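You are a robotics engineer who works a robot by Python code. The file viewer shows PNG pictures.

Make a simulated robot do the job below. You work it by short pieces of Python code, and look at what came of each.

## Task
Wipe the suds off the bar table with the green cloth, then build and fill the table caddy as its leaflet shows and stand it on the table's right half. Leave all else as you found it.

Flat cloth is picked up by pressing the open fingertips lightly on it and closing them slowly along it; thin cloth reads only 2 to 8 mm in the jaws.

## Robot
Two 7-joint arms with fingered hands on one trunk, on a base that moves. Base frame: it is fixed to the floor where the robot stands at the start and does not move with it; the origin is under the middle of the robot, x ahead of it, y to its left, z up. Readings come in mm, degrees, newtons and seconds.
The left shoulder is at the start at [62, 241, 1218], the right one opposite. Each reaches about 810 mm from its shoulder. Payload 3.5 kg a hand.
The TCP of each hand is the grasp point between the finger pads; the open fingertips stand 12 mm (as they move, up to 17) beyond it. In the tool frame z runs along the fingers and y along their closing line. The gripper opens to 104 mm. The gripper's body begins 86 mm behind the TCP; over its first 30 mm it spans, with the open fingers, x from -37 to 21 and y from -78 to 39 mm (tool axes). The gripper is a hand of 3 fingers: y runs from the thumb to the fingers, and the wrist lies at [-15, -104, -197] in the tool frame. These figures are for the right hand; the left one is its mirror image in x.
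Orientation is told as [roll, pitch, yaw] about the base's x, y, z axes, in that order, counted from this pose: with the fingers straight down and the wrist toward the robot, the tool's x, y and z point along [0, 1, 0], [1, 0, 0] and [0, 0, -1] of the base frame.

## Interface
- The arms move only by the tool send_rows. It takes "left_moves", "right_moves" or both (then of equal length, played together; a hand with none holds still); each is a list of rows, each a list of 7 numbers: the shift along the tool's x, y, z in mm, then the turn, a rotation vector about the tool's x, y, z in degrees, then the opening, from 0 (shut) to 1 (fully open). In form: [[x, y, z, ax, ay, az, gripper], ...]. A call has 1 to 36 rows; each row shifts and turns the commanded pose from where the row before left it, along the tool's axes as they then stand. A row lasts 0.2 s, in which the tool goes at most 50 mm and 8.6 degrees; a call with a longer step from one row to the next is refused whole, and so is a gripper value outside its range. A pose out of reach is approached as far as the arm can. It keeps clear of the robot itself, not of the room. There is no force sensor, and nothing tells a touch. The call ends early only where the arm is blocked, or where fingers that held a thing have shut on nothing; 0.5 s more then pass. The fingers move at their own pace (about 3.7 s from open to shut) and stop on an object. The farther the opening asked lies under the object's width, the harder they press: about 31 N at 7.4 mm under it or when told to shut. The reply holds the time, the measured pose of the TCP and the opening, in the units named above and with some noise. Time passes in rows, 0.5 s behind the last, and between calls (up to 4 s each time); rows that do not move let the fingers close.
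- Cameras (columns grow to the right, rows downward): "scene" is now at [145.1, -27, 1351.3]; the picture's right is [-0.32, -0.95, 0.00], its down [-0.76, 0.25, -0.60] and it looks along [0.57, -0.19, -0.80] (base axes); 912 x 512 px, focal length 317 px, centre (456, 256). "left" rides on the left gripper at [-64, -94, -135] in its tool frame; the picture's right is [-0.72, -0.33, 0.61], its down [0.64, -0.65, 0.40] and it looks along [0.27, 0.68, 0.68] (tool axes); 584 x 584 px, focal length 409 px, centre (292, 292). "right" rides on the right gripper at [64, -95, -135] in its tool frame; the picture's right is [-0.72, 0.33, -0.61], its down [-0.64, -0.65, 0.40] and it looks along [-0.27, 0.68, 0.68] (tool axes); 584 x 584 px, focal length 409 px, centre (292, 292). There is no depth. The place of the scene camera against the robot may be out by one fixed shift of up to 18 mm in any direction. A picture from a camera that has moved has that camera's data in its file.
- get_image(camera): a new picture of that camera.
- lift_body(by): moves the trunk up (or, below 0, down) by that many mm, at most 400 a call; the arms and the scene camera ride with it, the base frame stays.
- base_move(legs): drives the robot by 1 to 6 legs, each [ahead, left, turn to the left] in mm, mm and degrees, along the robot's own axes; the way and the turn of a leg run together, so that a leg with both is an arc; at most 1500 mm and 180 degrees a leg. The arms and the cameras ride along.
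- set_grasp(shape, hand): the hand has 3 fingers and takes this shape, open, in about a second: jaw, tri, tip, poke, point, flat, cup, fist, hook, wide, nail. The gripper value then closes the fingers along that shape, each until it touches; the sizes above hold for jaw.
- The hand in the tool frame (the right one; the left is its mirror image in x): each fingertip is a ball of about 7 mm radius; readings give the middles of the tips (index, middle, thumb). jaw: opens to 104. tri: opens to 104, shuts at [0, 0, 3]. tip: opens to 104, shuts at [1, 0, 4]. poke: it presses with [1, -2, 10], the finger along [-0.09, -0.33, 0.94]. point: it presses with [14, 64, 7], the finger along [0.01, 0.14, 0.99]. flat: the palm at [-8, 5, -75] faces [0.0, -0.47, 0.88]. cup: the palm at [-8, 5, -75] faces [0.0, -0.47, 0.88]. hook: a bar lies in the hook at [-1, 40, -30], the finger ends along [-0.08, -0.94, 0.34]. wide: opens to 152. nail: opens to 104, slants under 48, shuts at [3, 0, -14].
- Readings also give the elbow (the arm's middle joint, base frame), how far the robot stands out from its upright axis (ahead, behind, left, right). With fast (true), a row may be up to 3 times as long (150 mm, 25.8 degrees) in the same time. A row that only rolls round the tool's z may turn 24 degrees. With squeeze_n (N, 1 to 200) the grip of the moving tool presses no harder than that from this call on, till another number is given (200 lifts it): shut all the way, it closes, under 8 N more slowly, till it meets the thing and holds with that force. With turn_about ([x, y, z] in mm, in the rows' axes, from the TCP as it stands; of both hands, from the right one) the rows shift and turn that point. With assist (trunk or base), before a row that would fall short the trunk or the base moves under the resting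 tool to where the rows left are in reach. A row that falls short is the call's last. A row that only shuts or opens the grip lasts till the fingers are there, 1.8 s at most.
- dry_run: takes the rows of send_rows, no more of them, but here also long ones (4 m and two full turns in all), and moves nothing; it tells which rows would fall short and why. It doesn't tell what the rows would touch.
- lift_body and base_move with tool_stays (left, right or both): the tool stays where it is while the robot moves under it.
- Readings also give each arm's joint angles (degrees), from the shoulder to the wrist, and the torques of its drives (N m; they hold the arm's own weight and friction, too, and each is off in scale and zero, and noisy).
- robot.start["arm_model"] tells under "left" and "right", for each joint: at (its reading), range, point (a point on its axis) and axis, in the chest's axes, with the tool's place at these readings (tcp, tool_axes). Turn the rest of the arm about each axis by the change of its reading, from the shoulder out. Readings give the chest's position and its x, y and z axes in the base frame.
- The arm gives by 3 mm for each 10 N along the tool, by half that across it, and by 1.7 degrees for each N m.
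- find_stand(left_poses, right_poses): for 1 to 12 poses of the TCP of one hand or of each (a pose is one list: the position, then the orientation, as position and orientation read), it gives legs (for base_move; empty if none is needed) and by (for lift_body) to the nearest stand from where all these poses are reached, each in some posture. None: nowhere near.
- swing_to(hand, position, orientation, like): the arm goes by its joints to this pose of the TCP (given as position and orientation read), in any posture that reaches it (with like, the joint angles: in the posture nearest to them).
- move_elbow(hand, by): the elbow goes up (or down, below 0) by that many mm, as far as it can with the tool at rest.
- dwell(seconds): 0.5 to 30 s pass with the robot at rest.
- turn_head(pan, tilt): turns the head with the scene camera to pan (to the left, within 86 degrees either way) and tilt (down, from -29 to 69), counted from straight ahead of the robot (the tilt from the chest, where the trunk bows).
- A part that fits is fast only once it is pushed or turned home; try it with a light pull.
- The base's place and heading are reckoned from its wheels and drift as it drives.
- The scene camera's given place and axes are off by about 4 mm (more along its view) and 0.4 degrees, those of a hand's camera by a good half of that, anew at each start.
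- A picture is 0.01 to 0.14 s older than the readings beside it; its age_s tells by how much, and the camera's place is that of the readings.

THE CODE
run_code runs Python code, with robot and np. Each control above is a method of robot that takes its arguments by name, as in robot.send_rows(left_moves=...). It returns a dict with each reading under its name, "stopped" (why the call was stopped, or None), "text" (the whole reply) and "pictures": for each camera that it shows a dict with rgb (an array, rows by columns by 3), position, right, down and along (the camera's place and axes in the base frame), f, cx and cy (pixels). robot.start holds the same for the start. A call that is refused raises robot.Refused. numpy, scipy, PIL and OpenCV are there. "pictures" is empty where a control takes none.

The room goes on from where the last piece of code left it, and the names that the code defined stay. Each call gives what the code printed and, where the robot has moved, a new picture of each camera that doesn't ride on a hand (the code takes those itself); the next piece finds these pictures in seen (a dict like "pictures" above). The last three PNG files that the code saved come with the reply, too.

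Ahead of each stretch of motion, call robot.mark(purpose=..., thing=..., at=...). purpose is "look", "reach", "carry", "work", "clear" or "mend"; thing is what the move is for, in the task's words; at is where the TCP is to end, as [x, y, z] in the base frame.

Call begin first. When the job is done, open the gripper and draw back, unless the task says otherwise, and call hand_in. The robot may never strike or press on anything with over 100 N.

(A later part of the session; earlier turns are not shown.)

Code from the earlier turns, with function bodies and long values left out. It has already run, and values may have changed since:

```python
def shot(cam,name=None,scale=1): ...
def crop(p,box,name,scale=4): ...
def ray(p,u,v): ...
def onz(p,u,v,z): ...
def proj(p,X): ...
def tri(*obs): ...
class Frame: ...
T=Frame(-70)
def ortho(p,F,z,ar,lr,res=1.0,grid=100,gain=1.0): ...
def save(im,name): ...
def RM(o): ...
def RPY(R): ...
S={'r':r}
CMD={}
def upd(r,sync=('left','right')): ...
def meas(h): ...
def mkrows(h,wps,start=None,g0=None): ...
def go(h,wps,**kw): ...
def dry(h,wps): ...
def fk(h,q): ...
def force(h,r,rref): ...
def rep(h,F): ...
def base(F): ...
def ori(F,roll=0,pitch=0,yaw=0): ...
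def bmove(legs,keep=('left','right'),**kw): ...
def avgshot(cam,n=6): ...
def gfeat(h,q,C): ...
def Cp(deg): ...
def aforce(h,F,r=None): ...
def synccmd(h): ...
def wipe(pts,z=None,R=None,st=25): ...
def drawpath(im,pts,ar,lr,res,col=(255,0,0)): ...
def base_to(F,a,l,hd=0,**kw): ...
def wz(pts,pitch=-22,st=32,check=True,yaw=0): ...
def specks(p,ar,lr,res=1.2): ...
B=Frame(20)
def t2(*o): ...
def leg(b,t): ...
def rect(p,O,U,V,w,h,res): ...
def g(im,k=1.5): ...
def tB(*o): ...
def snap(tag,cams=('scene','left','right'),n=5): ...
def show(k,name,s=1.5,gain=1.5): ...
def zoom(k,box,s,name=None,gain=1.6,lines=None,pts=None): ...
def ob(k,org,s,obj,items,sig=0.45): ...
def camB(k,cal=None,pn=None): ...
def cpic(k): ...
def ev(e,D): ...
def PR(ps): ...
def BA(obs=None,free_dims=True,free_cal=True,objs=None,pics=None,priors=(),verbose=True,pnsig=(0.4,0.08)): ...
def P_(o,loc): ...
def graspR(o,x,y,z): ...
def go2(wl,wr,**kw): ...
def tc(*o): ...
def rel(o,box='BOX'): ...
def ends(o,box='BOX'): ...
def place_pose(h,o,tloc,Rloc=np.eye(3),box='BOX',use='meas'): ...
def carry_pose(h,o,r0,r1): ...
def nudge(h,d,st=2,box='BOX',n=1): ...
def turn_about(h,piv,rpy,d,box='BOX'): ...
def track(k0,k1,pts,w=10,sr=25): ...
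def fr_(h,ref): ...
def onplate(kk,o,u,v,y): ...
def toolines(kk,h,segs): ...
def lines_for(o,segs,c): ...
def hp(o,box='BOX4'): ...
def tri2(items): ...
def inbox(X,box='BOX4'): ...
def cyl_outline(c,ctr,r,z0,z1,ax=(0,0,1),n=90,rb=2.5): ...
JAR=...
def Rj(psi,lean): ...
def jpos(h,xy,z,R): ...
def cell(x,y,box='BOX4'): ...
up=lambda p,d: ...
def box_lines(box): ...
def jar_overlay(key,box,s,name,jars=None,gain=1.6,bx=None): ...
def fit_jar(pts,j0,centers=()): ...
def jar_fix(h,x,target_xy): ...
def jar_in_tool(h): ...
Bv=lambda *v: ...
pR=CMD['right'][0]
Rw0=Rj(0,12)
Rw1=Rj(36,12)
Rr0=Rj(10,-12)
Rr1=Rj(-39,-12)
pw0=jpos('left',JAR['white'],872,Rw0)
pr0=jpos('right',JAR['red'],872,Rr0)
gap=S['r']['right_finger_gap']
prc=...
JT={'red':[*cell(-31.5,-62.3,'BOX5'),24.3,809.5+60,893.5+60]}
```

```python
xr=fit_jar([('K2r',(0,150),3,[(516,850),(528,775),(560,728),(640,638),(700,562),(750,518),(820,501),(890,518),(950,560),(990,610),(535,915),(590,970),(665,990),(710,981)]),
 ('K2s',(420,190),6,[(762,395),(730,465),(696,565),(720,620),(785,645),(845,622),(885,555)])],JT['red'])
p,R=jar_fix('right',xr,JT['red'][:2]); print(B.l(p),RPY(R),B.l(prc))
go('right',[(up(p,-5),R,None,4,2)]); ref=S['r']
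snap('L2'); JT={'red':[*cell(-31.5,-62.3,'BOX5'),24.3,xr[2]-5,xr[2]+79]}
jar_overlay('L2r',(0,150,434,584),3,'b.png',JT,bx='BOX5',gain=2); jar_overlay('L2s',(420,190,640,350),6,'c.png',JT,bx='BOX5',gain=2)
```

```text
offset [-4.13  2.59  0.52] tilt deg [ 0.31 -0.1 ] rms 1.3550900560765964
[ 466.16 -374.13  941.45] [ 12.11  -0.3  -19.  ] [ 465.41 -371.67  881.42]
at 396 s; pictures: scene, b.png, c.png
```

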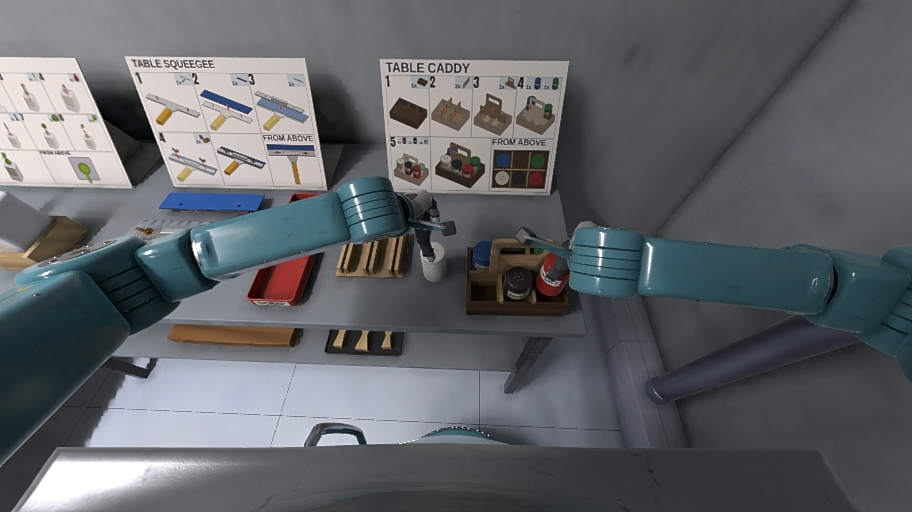

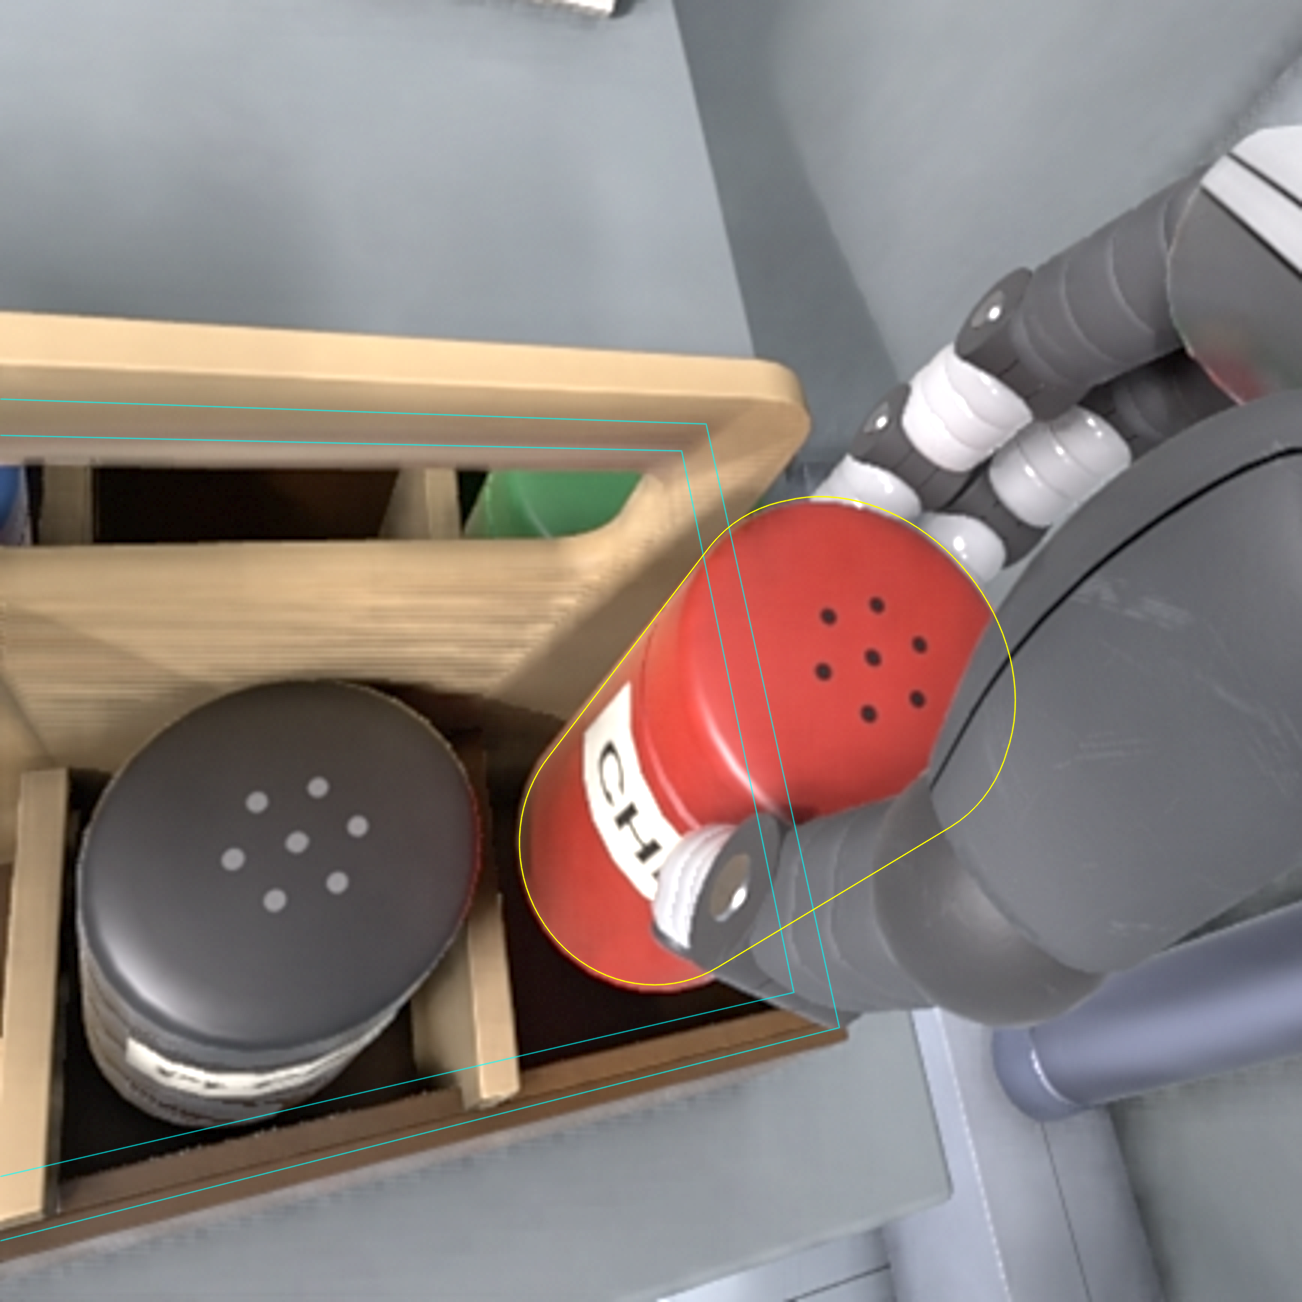

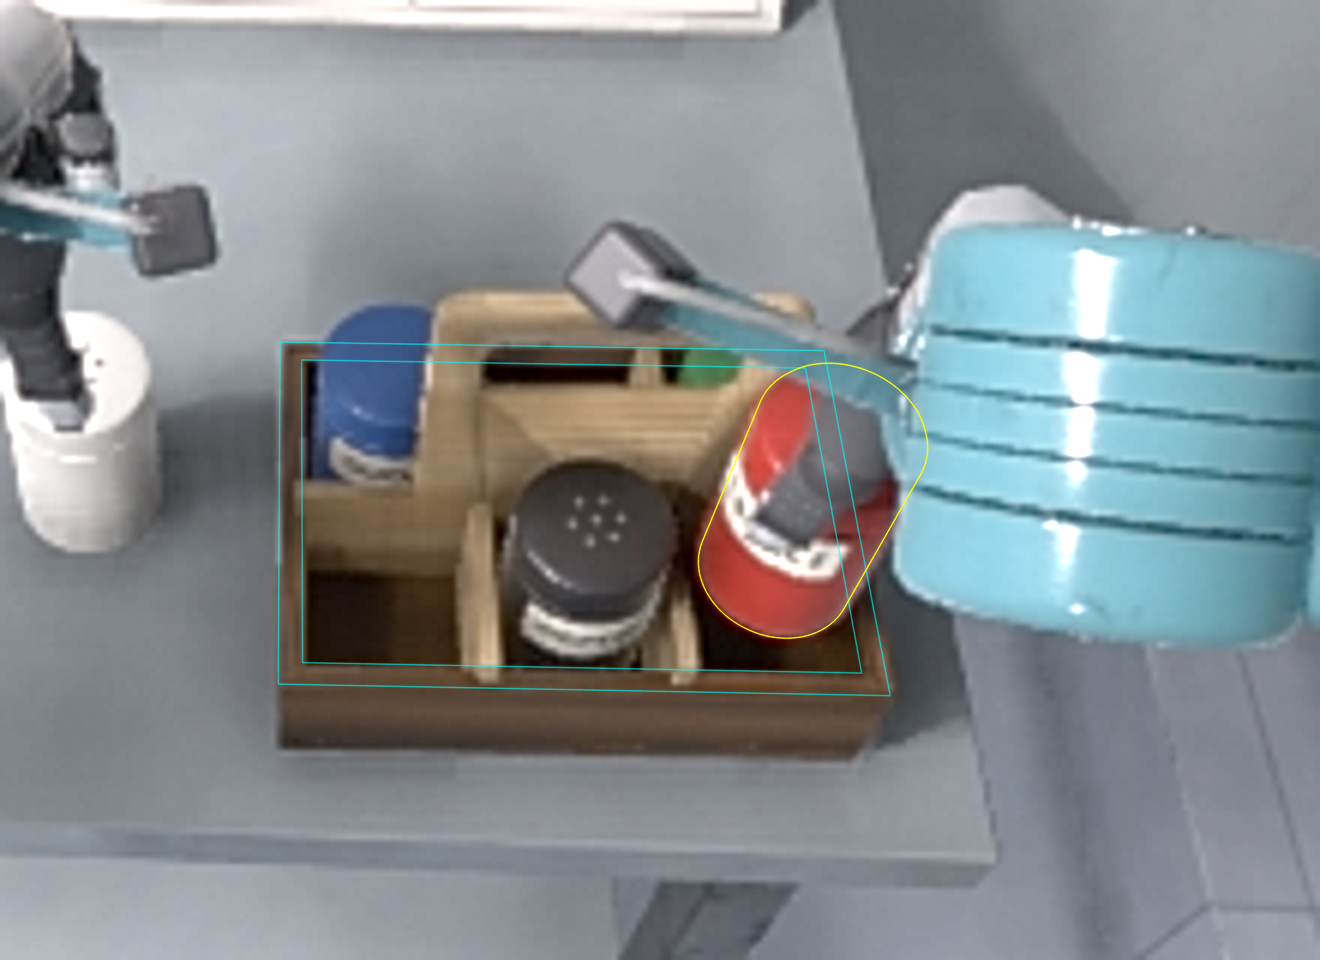

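```python
p=CMD['right'][0]+Bv(-0.7,-0.2,0)
go('right',[(up(p,-23),None,None,6)]); f=fr_('right',ref)
if f[2]<3.5:
    go('right',[(up(p,-49),None,None,9),(up(p,-55.5),None,None,3.3)]); f=fr_('right',ref)
snap('M2'); JT={'red':[*cell(-31.5,-62.3,'BOX5'),24.3,809.5,893.5]}
jar_overlay('M2r',(0,150,434,584),2.5,'b.png',JT,bx='BOX5',gain=2); jar_overlay('M2s',(420,190,640,350),5,'c.png',JT,bx='BOX5',gain=2)
print(S['r']['trunk travel left (down, up)'],B.l(S['r']['right_elbow']),S['r']['stands out'])
```

```text
[ 465.51 -374.71  912.5 ] [ 465.46 -374.33  913.45] F [-0.33 -0.23  0.21] [[5.8, 25.7, 4.6], [-11.9, 25.0, 3.8], [-0.1, -33.3, 3.4]]
[ 465.67 -374.88  879.8 ] [ 465.46 -374.33  880.95] F [0.4  0.05 0.67] [[5.8, 25.7, 4.6], [-11.9, 25.0, 3.8], [0.5, -34.9, 3.6]]
[-376.0, 378.0] [ 277.86 -616.62 1125.  ] [554.0, 240.0, 420.0, 490.0]
at 399 s; pictures: scene, b.png, c.png
```

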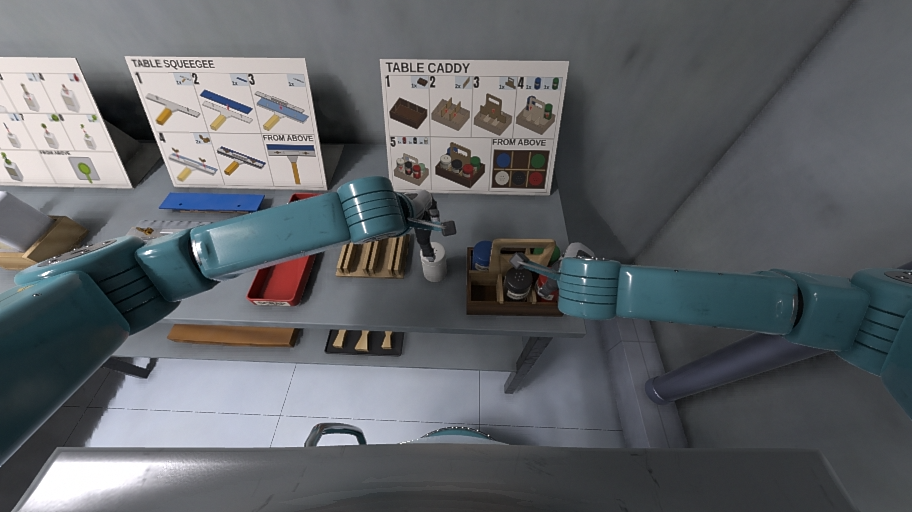

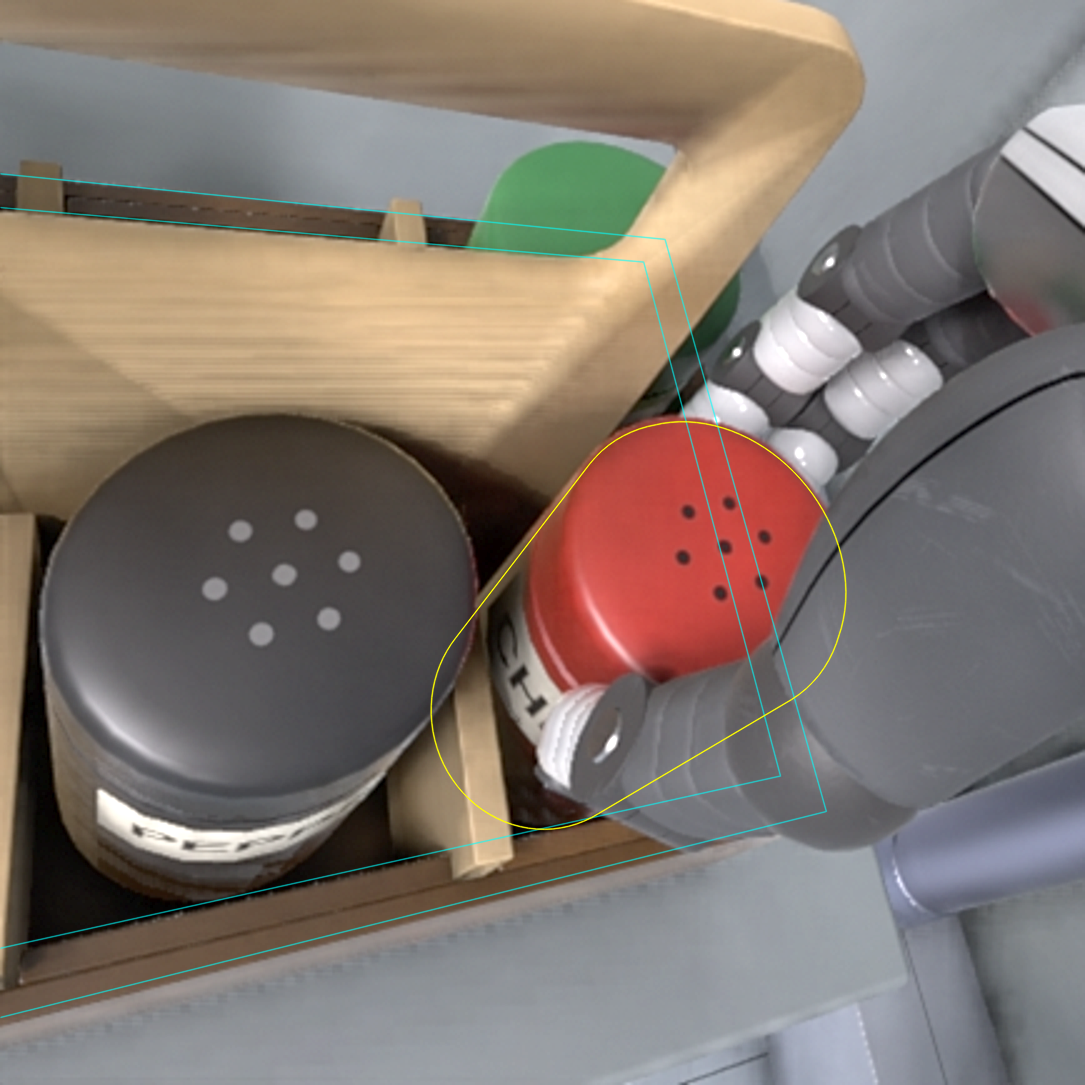

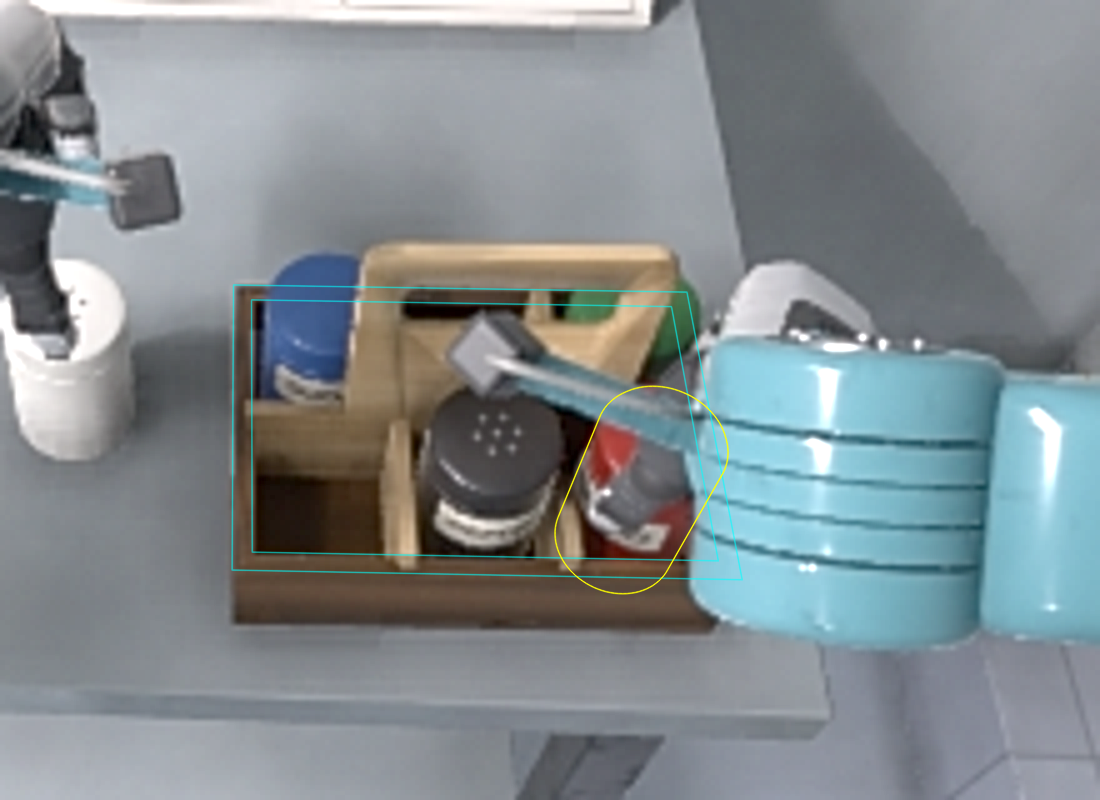

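```python
JAR['red']=JT['red']
pR=CMD['right'][0]; pobs=Bv(490,-505,975)
robot.mark(purpose='clear',thing='red chilli shaker',at=[float(x) for x in pobs])
go('right',[(None,None,0.62,3,1),(pR+Bv(-1,-1,42),None,None,12)])
robot.mark(purpose='reach',thing='white salt shaker',at=[float(x) for x in pw0])
go2([(pw0,None,None,5)],[(pR+Bv(-5,-70,75),Rj(-15,-8),None,20),(pobs,Rj(60,0),None,20)])
go('left',[(None,None,0,3,1),(None,None,0,3,1)],squeeze_n=12); rep('left',B); rep('right',B)
gap=S['r']['left_finger_gap']
if 39<gap<47:
    pwc=jpos('left',cell(-31.5,62,'BOX5'),881,Rw1)-Rw1[:,1]*jar_in_tool('left')
    robot.mark(purpose='carry',thing='white salt shaker',at=[float(x) for x in pwc])
    go('left',[(up(pw0,10),None,None,5),(pw0+Bv(-15,0,76),Rj(5,12),None,17),(pwc+Bv(-5,25,70),Rw1,None,17),(pwc+Bv(-2,1,60),None,None,10)]); rep('left',B)
snap('N2'); JT={'white':[*cell(-31.5,62,'BOX5'),24.3,809.8+60,893.8+60]}
jar_overlay('N2l',(150,150,584,584),3,'a.png',JT,bx='BOX5',gain=1.5); jar_overlay('N2r',(0,0,300,300),4,'b.png',JT,bx='BOX5',gain=1.4); jar_overlay('N2s',(400,190,620,350),6,'c.png',JT,bx='BOX5',gain=1.6)
```

```text
left pos [ 529.16 -144.29  872.8 ] cmd [ 529.   -145.26  872.42] rpy [-12.    0.    0.2] gap 43.8 q [51.9, 26.3, -78.2, 98.9, 18.3, -66.3, 81.4] tq [11.15, -0.4, 7.13, 3.19, -0.54, 0.23, -0.01] tips [[-5.6, 26.4, 3.8], [11.4, 28.0, 4.5], [1.1, -31.2, 3.1]]
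right pos [ 490.79 -504.38  972.9 ] cmd [ 490. -505.  975.] rpy [ 0.2  0.2 60.1] gap 66.9 q [77.8, 73.4, -90.5, 101.3, 108.0, -45.4, -44.4] tq [8.7, 2.22, 5.99, 0.09, 0.44, 0.4, -0.04] tips [[6.1, 39.5, 3.7], [-10.4, 38.5, 4.1], [0.1, -41.4, 2.6]]
left pos [ 465.48 -246.15  942.2 ] cmd [ 465.04 -246.63  941.42] rpy [-11.8   0.2  36. ] gap 43.0 q [54.6, -2.4, -80.9, 95.7, 11.8, -112.5, 118.2] tq [10.95, -3.65, 6.06, 3.31, -0.65, -0.03, 0.0] tips [[-5.6, 26.4, 3.8], [11.4, 28.0, 4.5], [-0.7, -31.8, 2.9]]
at 410 s; pictures: scene, a.png, b.png, c.png
```

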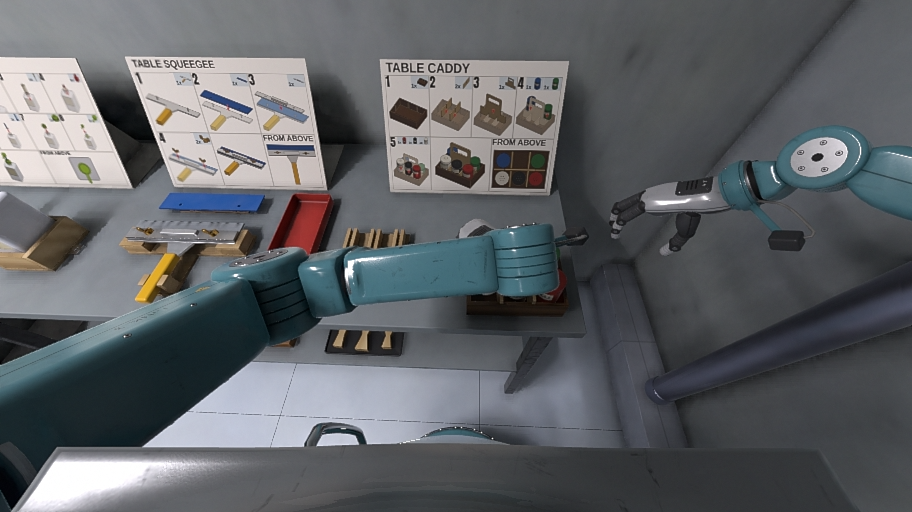

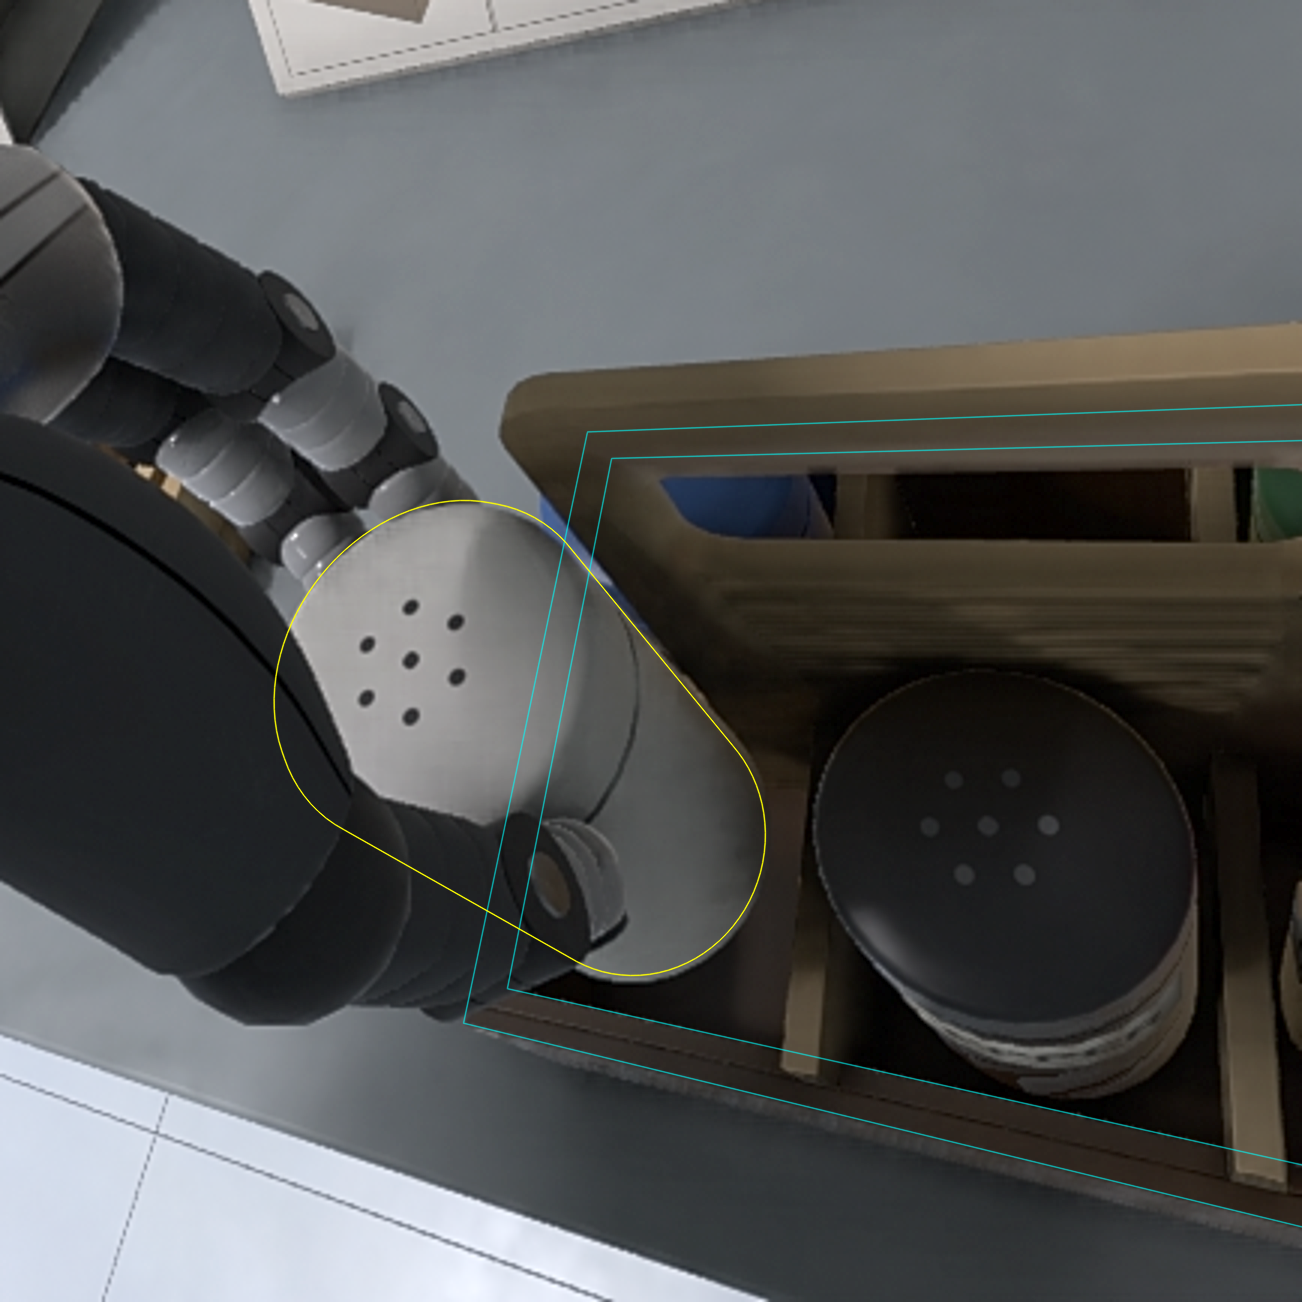

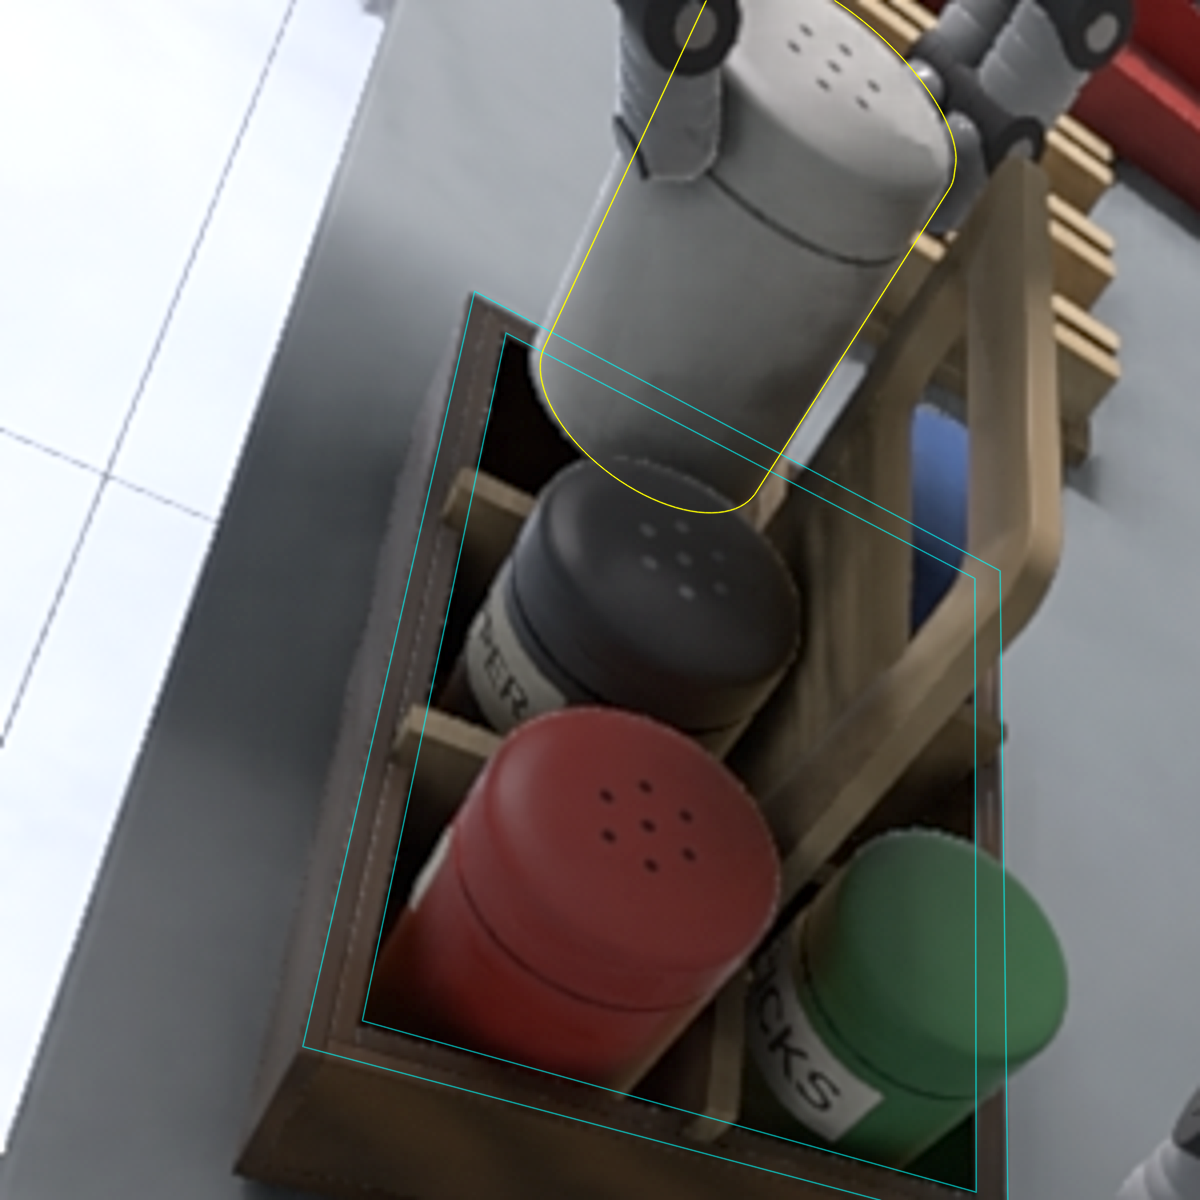

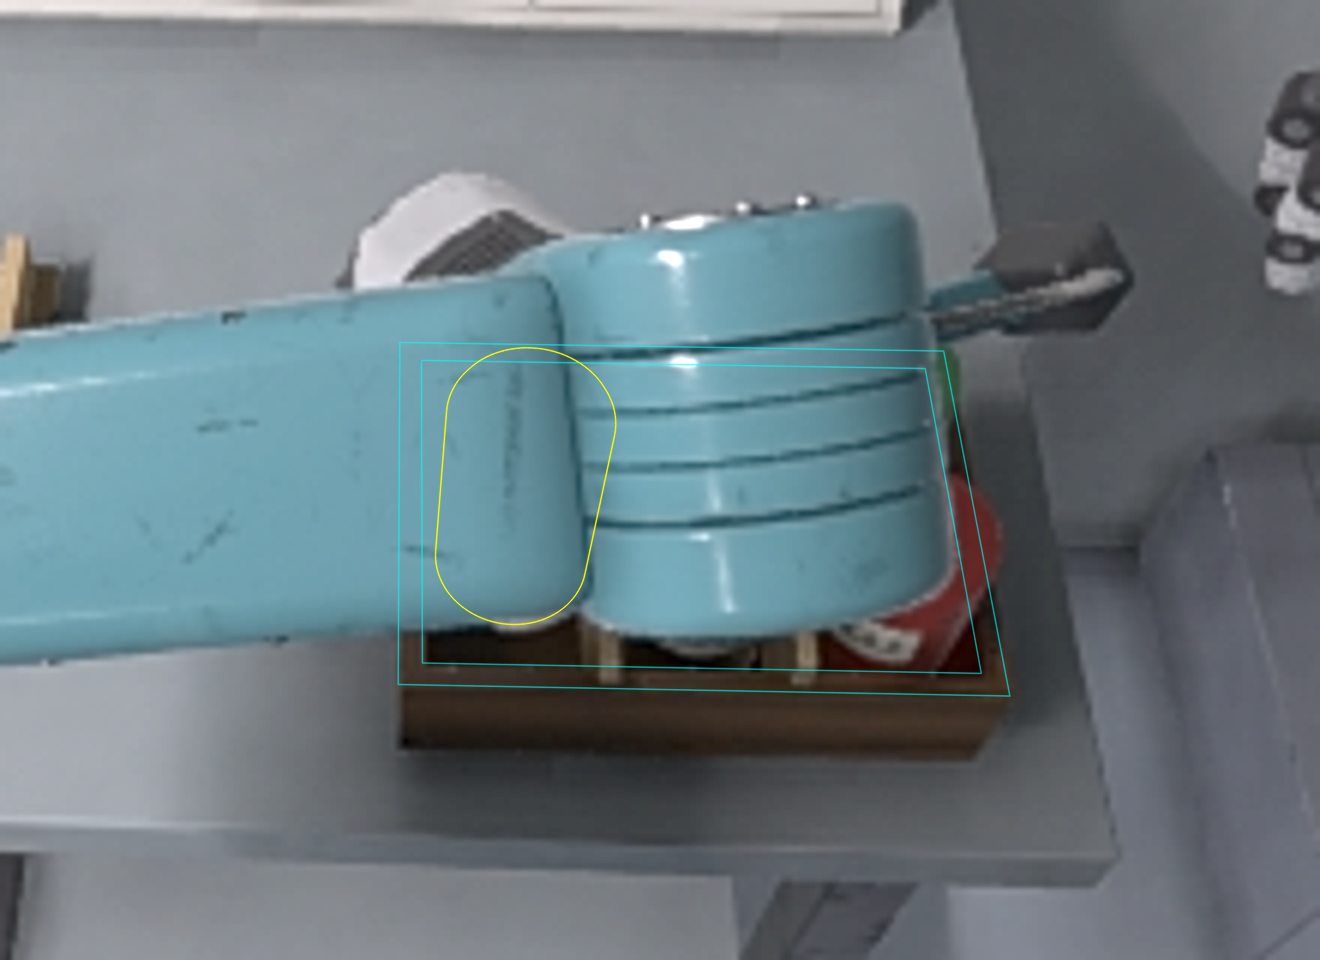

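```python
ref=S['r']; p=CMD['left'][0]+Bv(0.9,0,0)
go('left',[(up(p,-6),None,None,6),(up(p,-28),None,None,6)]); f=fr_('left',ref)
if f[2]<3.5:
    go('left',[(up(p,-54),None,None,9),(up(p,-60.7),None,None,3.4)]); f=fr_('left',ref)
snap('O2'); JT={'white':[*cell(-31.5,62,'BOX5'),24.3,809.5,893.5]}
jar_overlay('O2l',(150,150,584,584),2.5,'a.png',JT,bx='BOX5',gain=1.6); jar_overlay('O2r',(0,0,300,350),3.5,'b.png',JT,bx='BOX5',gain=1.6)
print(S['r']['stands out'],B.l(S['r']['right_elbow']),base(T))
```

```text
[ 465.01 -247.15  914.5 ] [ 465.94 -246.63  913.42] F [-0.18 -0.19 -0.64] [[-5.6, 26.4, 3.8], [11.4, 28.0, 4.5], [-0.7, -31.8, 2.9]]
[ 466.06 -246.89  879.8 ] [ 465.94 -246.63  880.72] F [-0.34 -0.09  0.94] [[-7.2, 27.2, 3.9], [11.4, 28.0, 4.5], [-0.7, -31.8, 2.9]]
[495.0, 240.0, 295.0, 583.0] [ 203.38 -708.38 1244.3 ] [186.01  42.65  90.1 ]
at 413 s; pictures: scene, a.png, b.png
```

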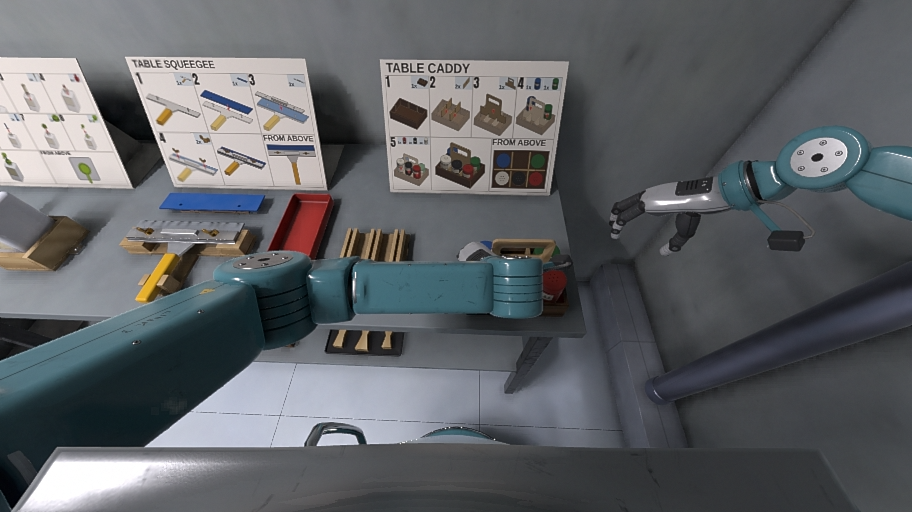

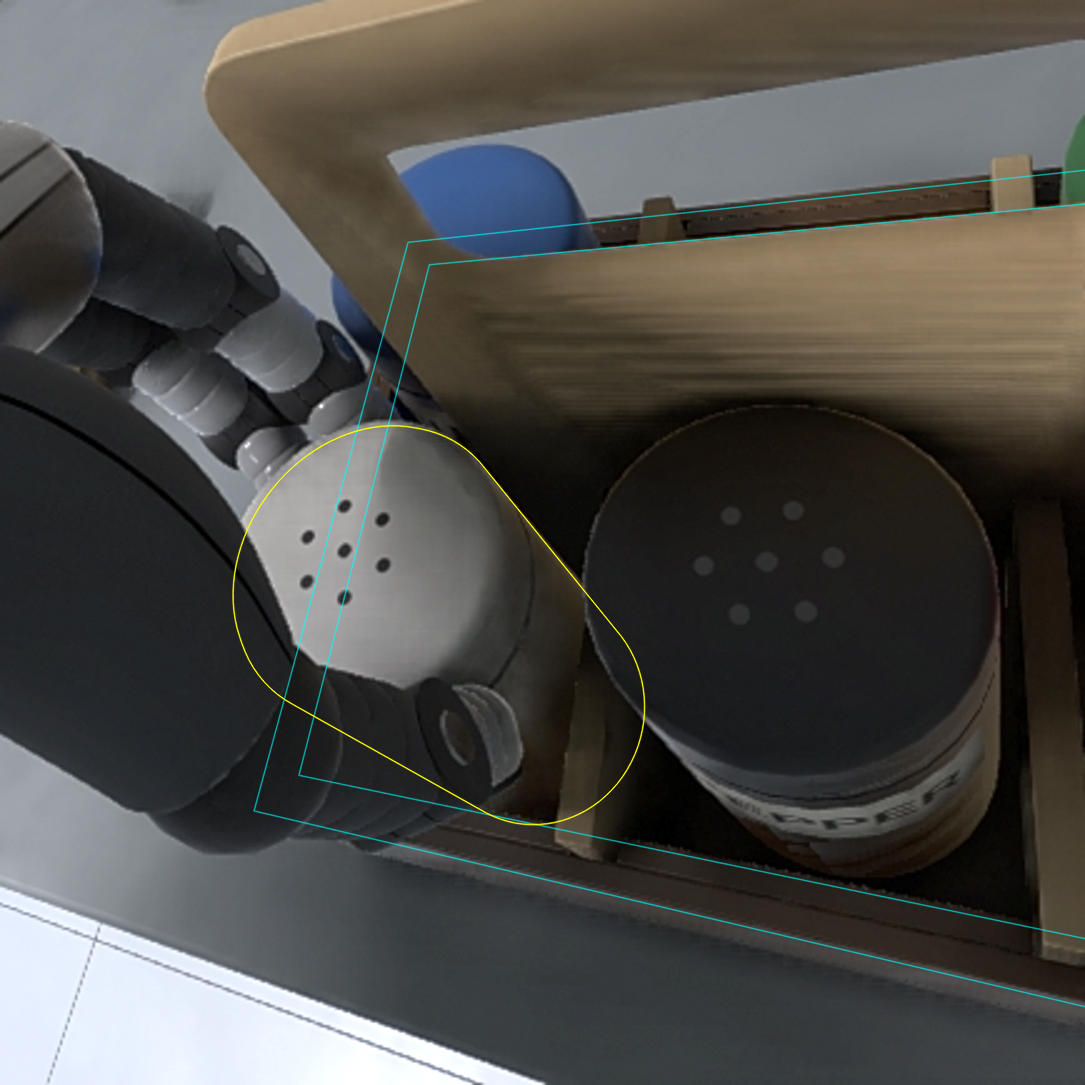

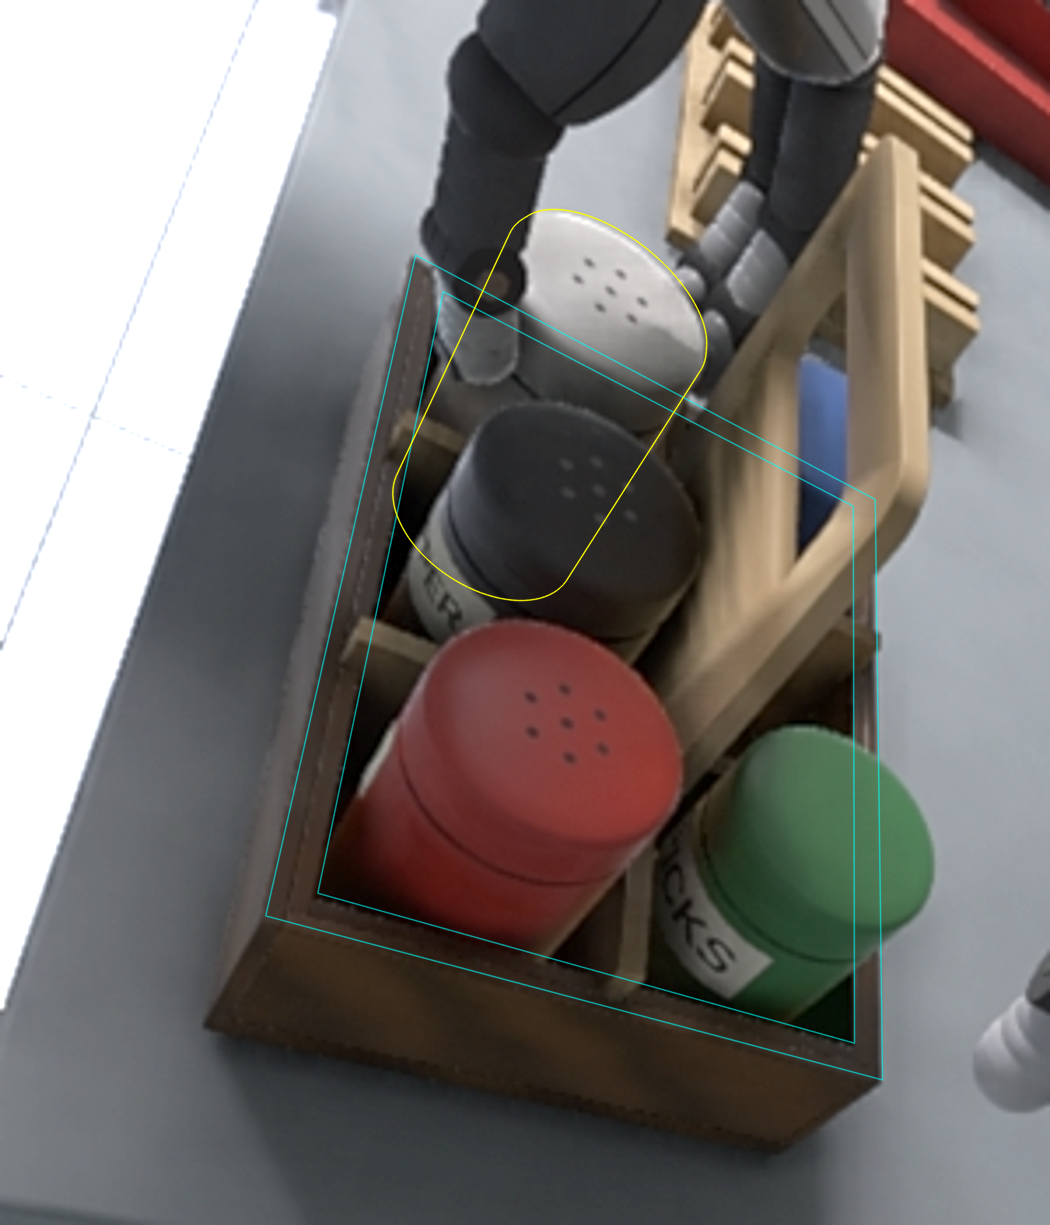

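```python
JAR['white']=JT['white']
pL=CMD['left'][0]; Rh=Rj(-1.3,0); ph=Bv(*cell(-0.5,-1,'BOX5'),941)
robot.mark(purpose='clear',thing='white salt shaker',at=[float(x) for x in up(pL,115)])
go('left',[(None,None,0.61,3,1),(pL+Bv(-1,1,36),None,None,12),(pL+Bv(-3,3,115),Rj(30,8),0.5,20)])
robot.mark(purpose='reach',thing='table caddy',at=[float(x) for x in ph])
go('left',[(up(ph,52),Rh,0.4,16),(ph,None,0.3,13)]); rep('left',B)
snap('P2')
jar_overlay('P2l',(150,150,584,584),2.5,'a.png',bx='BOX5',gain=1.6); zoom('P2r',(100,0,350,200),5,'b.png',1.6)
```

```text
left pos [ 493.21 -309.13  941.4 ] cmd [ 494.16 -310.67  941.  ] rpy [ 0.3  0.1 -1.2] gap 29.0 q [71.5, -7.7, -93.0, 81.4, 30.7, -87.1, 90.9] tq [11.67, -3.21, 6.99, 1.33, -0.64, 0.06, 0.0] tips [[-6.4, 22.5, 4.1], [11.2, 23.2, 3.7], [0.6, -23.3, 3.1]]
at 418 s; pictures: scene, a.png, b.png
```

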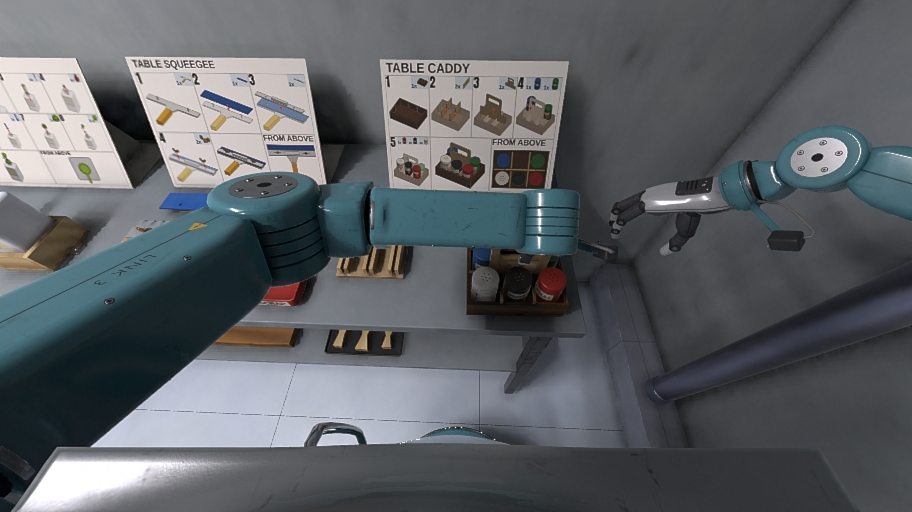

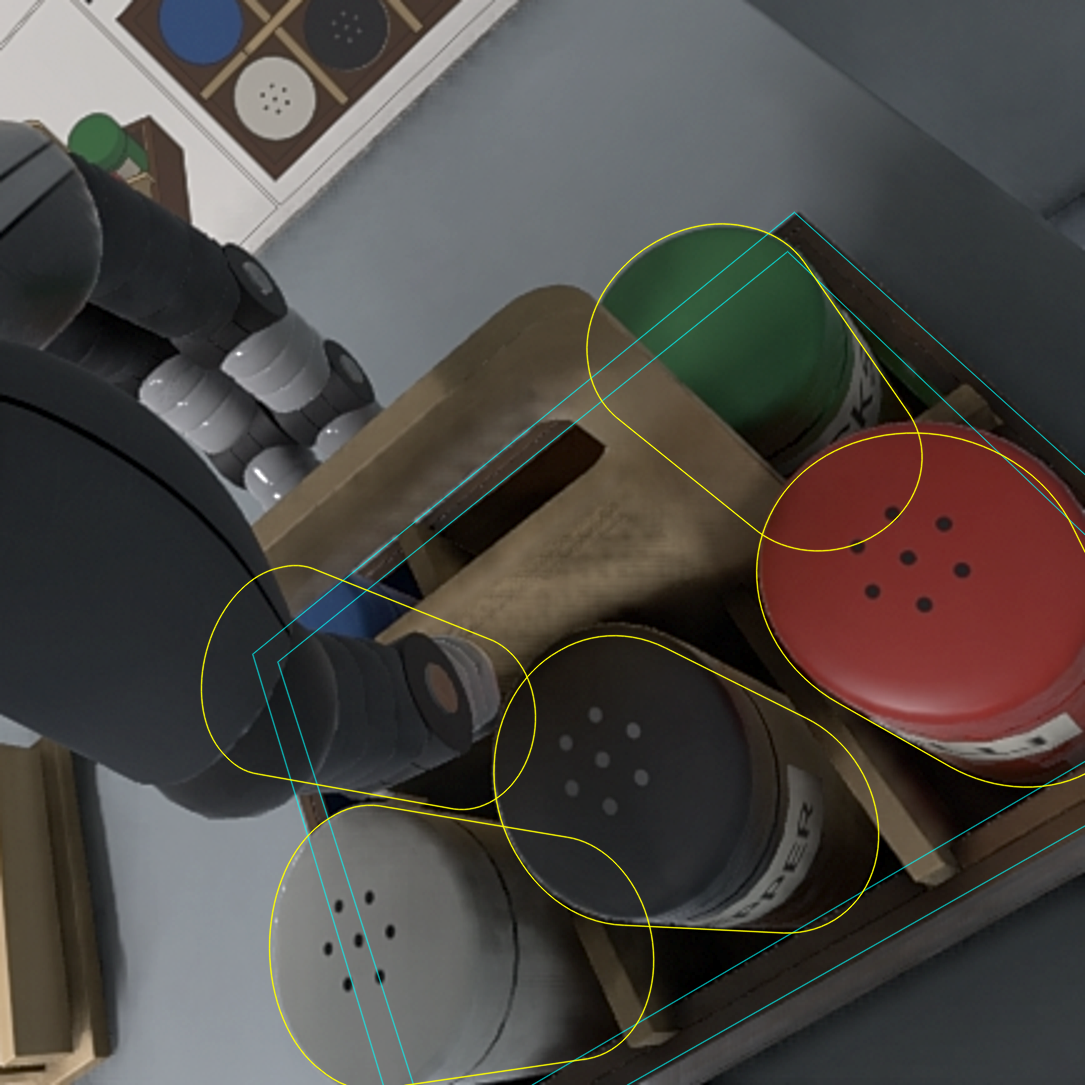

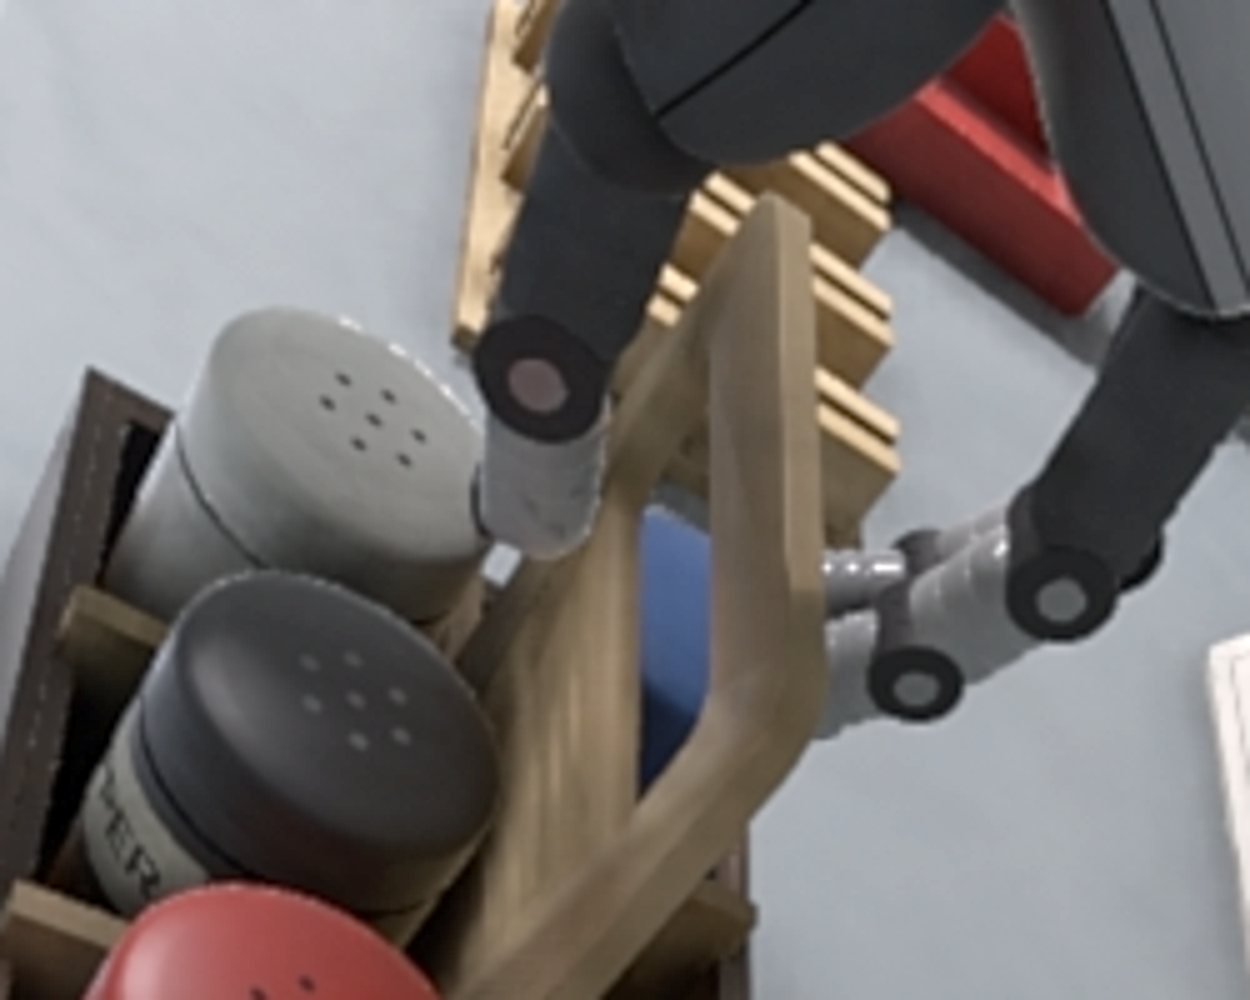

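```python
go('left',[(None,None,0,3,1),(None,None,0,3,1)],squeeze_n=40); rep('left',B); ref=S['r']
snap('Q2',('left','right'))
robot.mark(purpose='carry',thing='table caddy',at=[float(x) for x in T.w(np.array([520,-2250,1148.]))])
go('left',[(up(ph,20),None,None,3.5)]); rep('left',B); fr_('left',ref)
snap('R2')
zoom('R2l',(150,150,584,584),2.5,'a.png',1.8); zoom('R2r',(0,0,350,350),3.5,'b.png',1.6); zoom('Q2r',(100,0,350,200),5,'c.png',1.6)
```

```text
left pos [ 495.59 -309.04  940.3 ] cmd [ 494.16 -310.67  941.  ] rpy [ 0.2  0.1 -1. ] gap 0.2 q [71.4, -7.8, -93.0, 81.1, 30.6, -87.0, 91.0] tq [14.3, -3.45, 9.33, 1.98, -1.19, 0.11, -0.04] tips [[-5.8, 2.4, 4.1], [11.0, -0.2, 1.5], [0.6, -3.5, 1.4]]
left pos [ 494.43 -308.72  960.2 ] cmd [ 494.16 -310.67  961.  ] rpy [ 0.1  0.  -1.1] gap 0.2 q [73.0, -7.6, -91.0, 83.1, 31.9, -89.4, 90.1] tq [14.78, -3.98, 10.19, 2.74, -1.5, 0.02, 0.04] tips [[-6.2, 1.1, 2.6], [13.1, 0.2, 1.9], [2.9, -0.9, 1.4]]
[ 494.43 -308.72  960.2 ] [ 494.16 -310.67  961.  ] F [ 0.68 -0.45 -3.52] [[-6.2, 1.1, 2.6], [13.1, 0.2, 1.9], [2.9, -0.9, 1.4]]
at 423 s; pictures: scene, a.png, b.png, c.png
```

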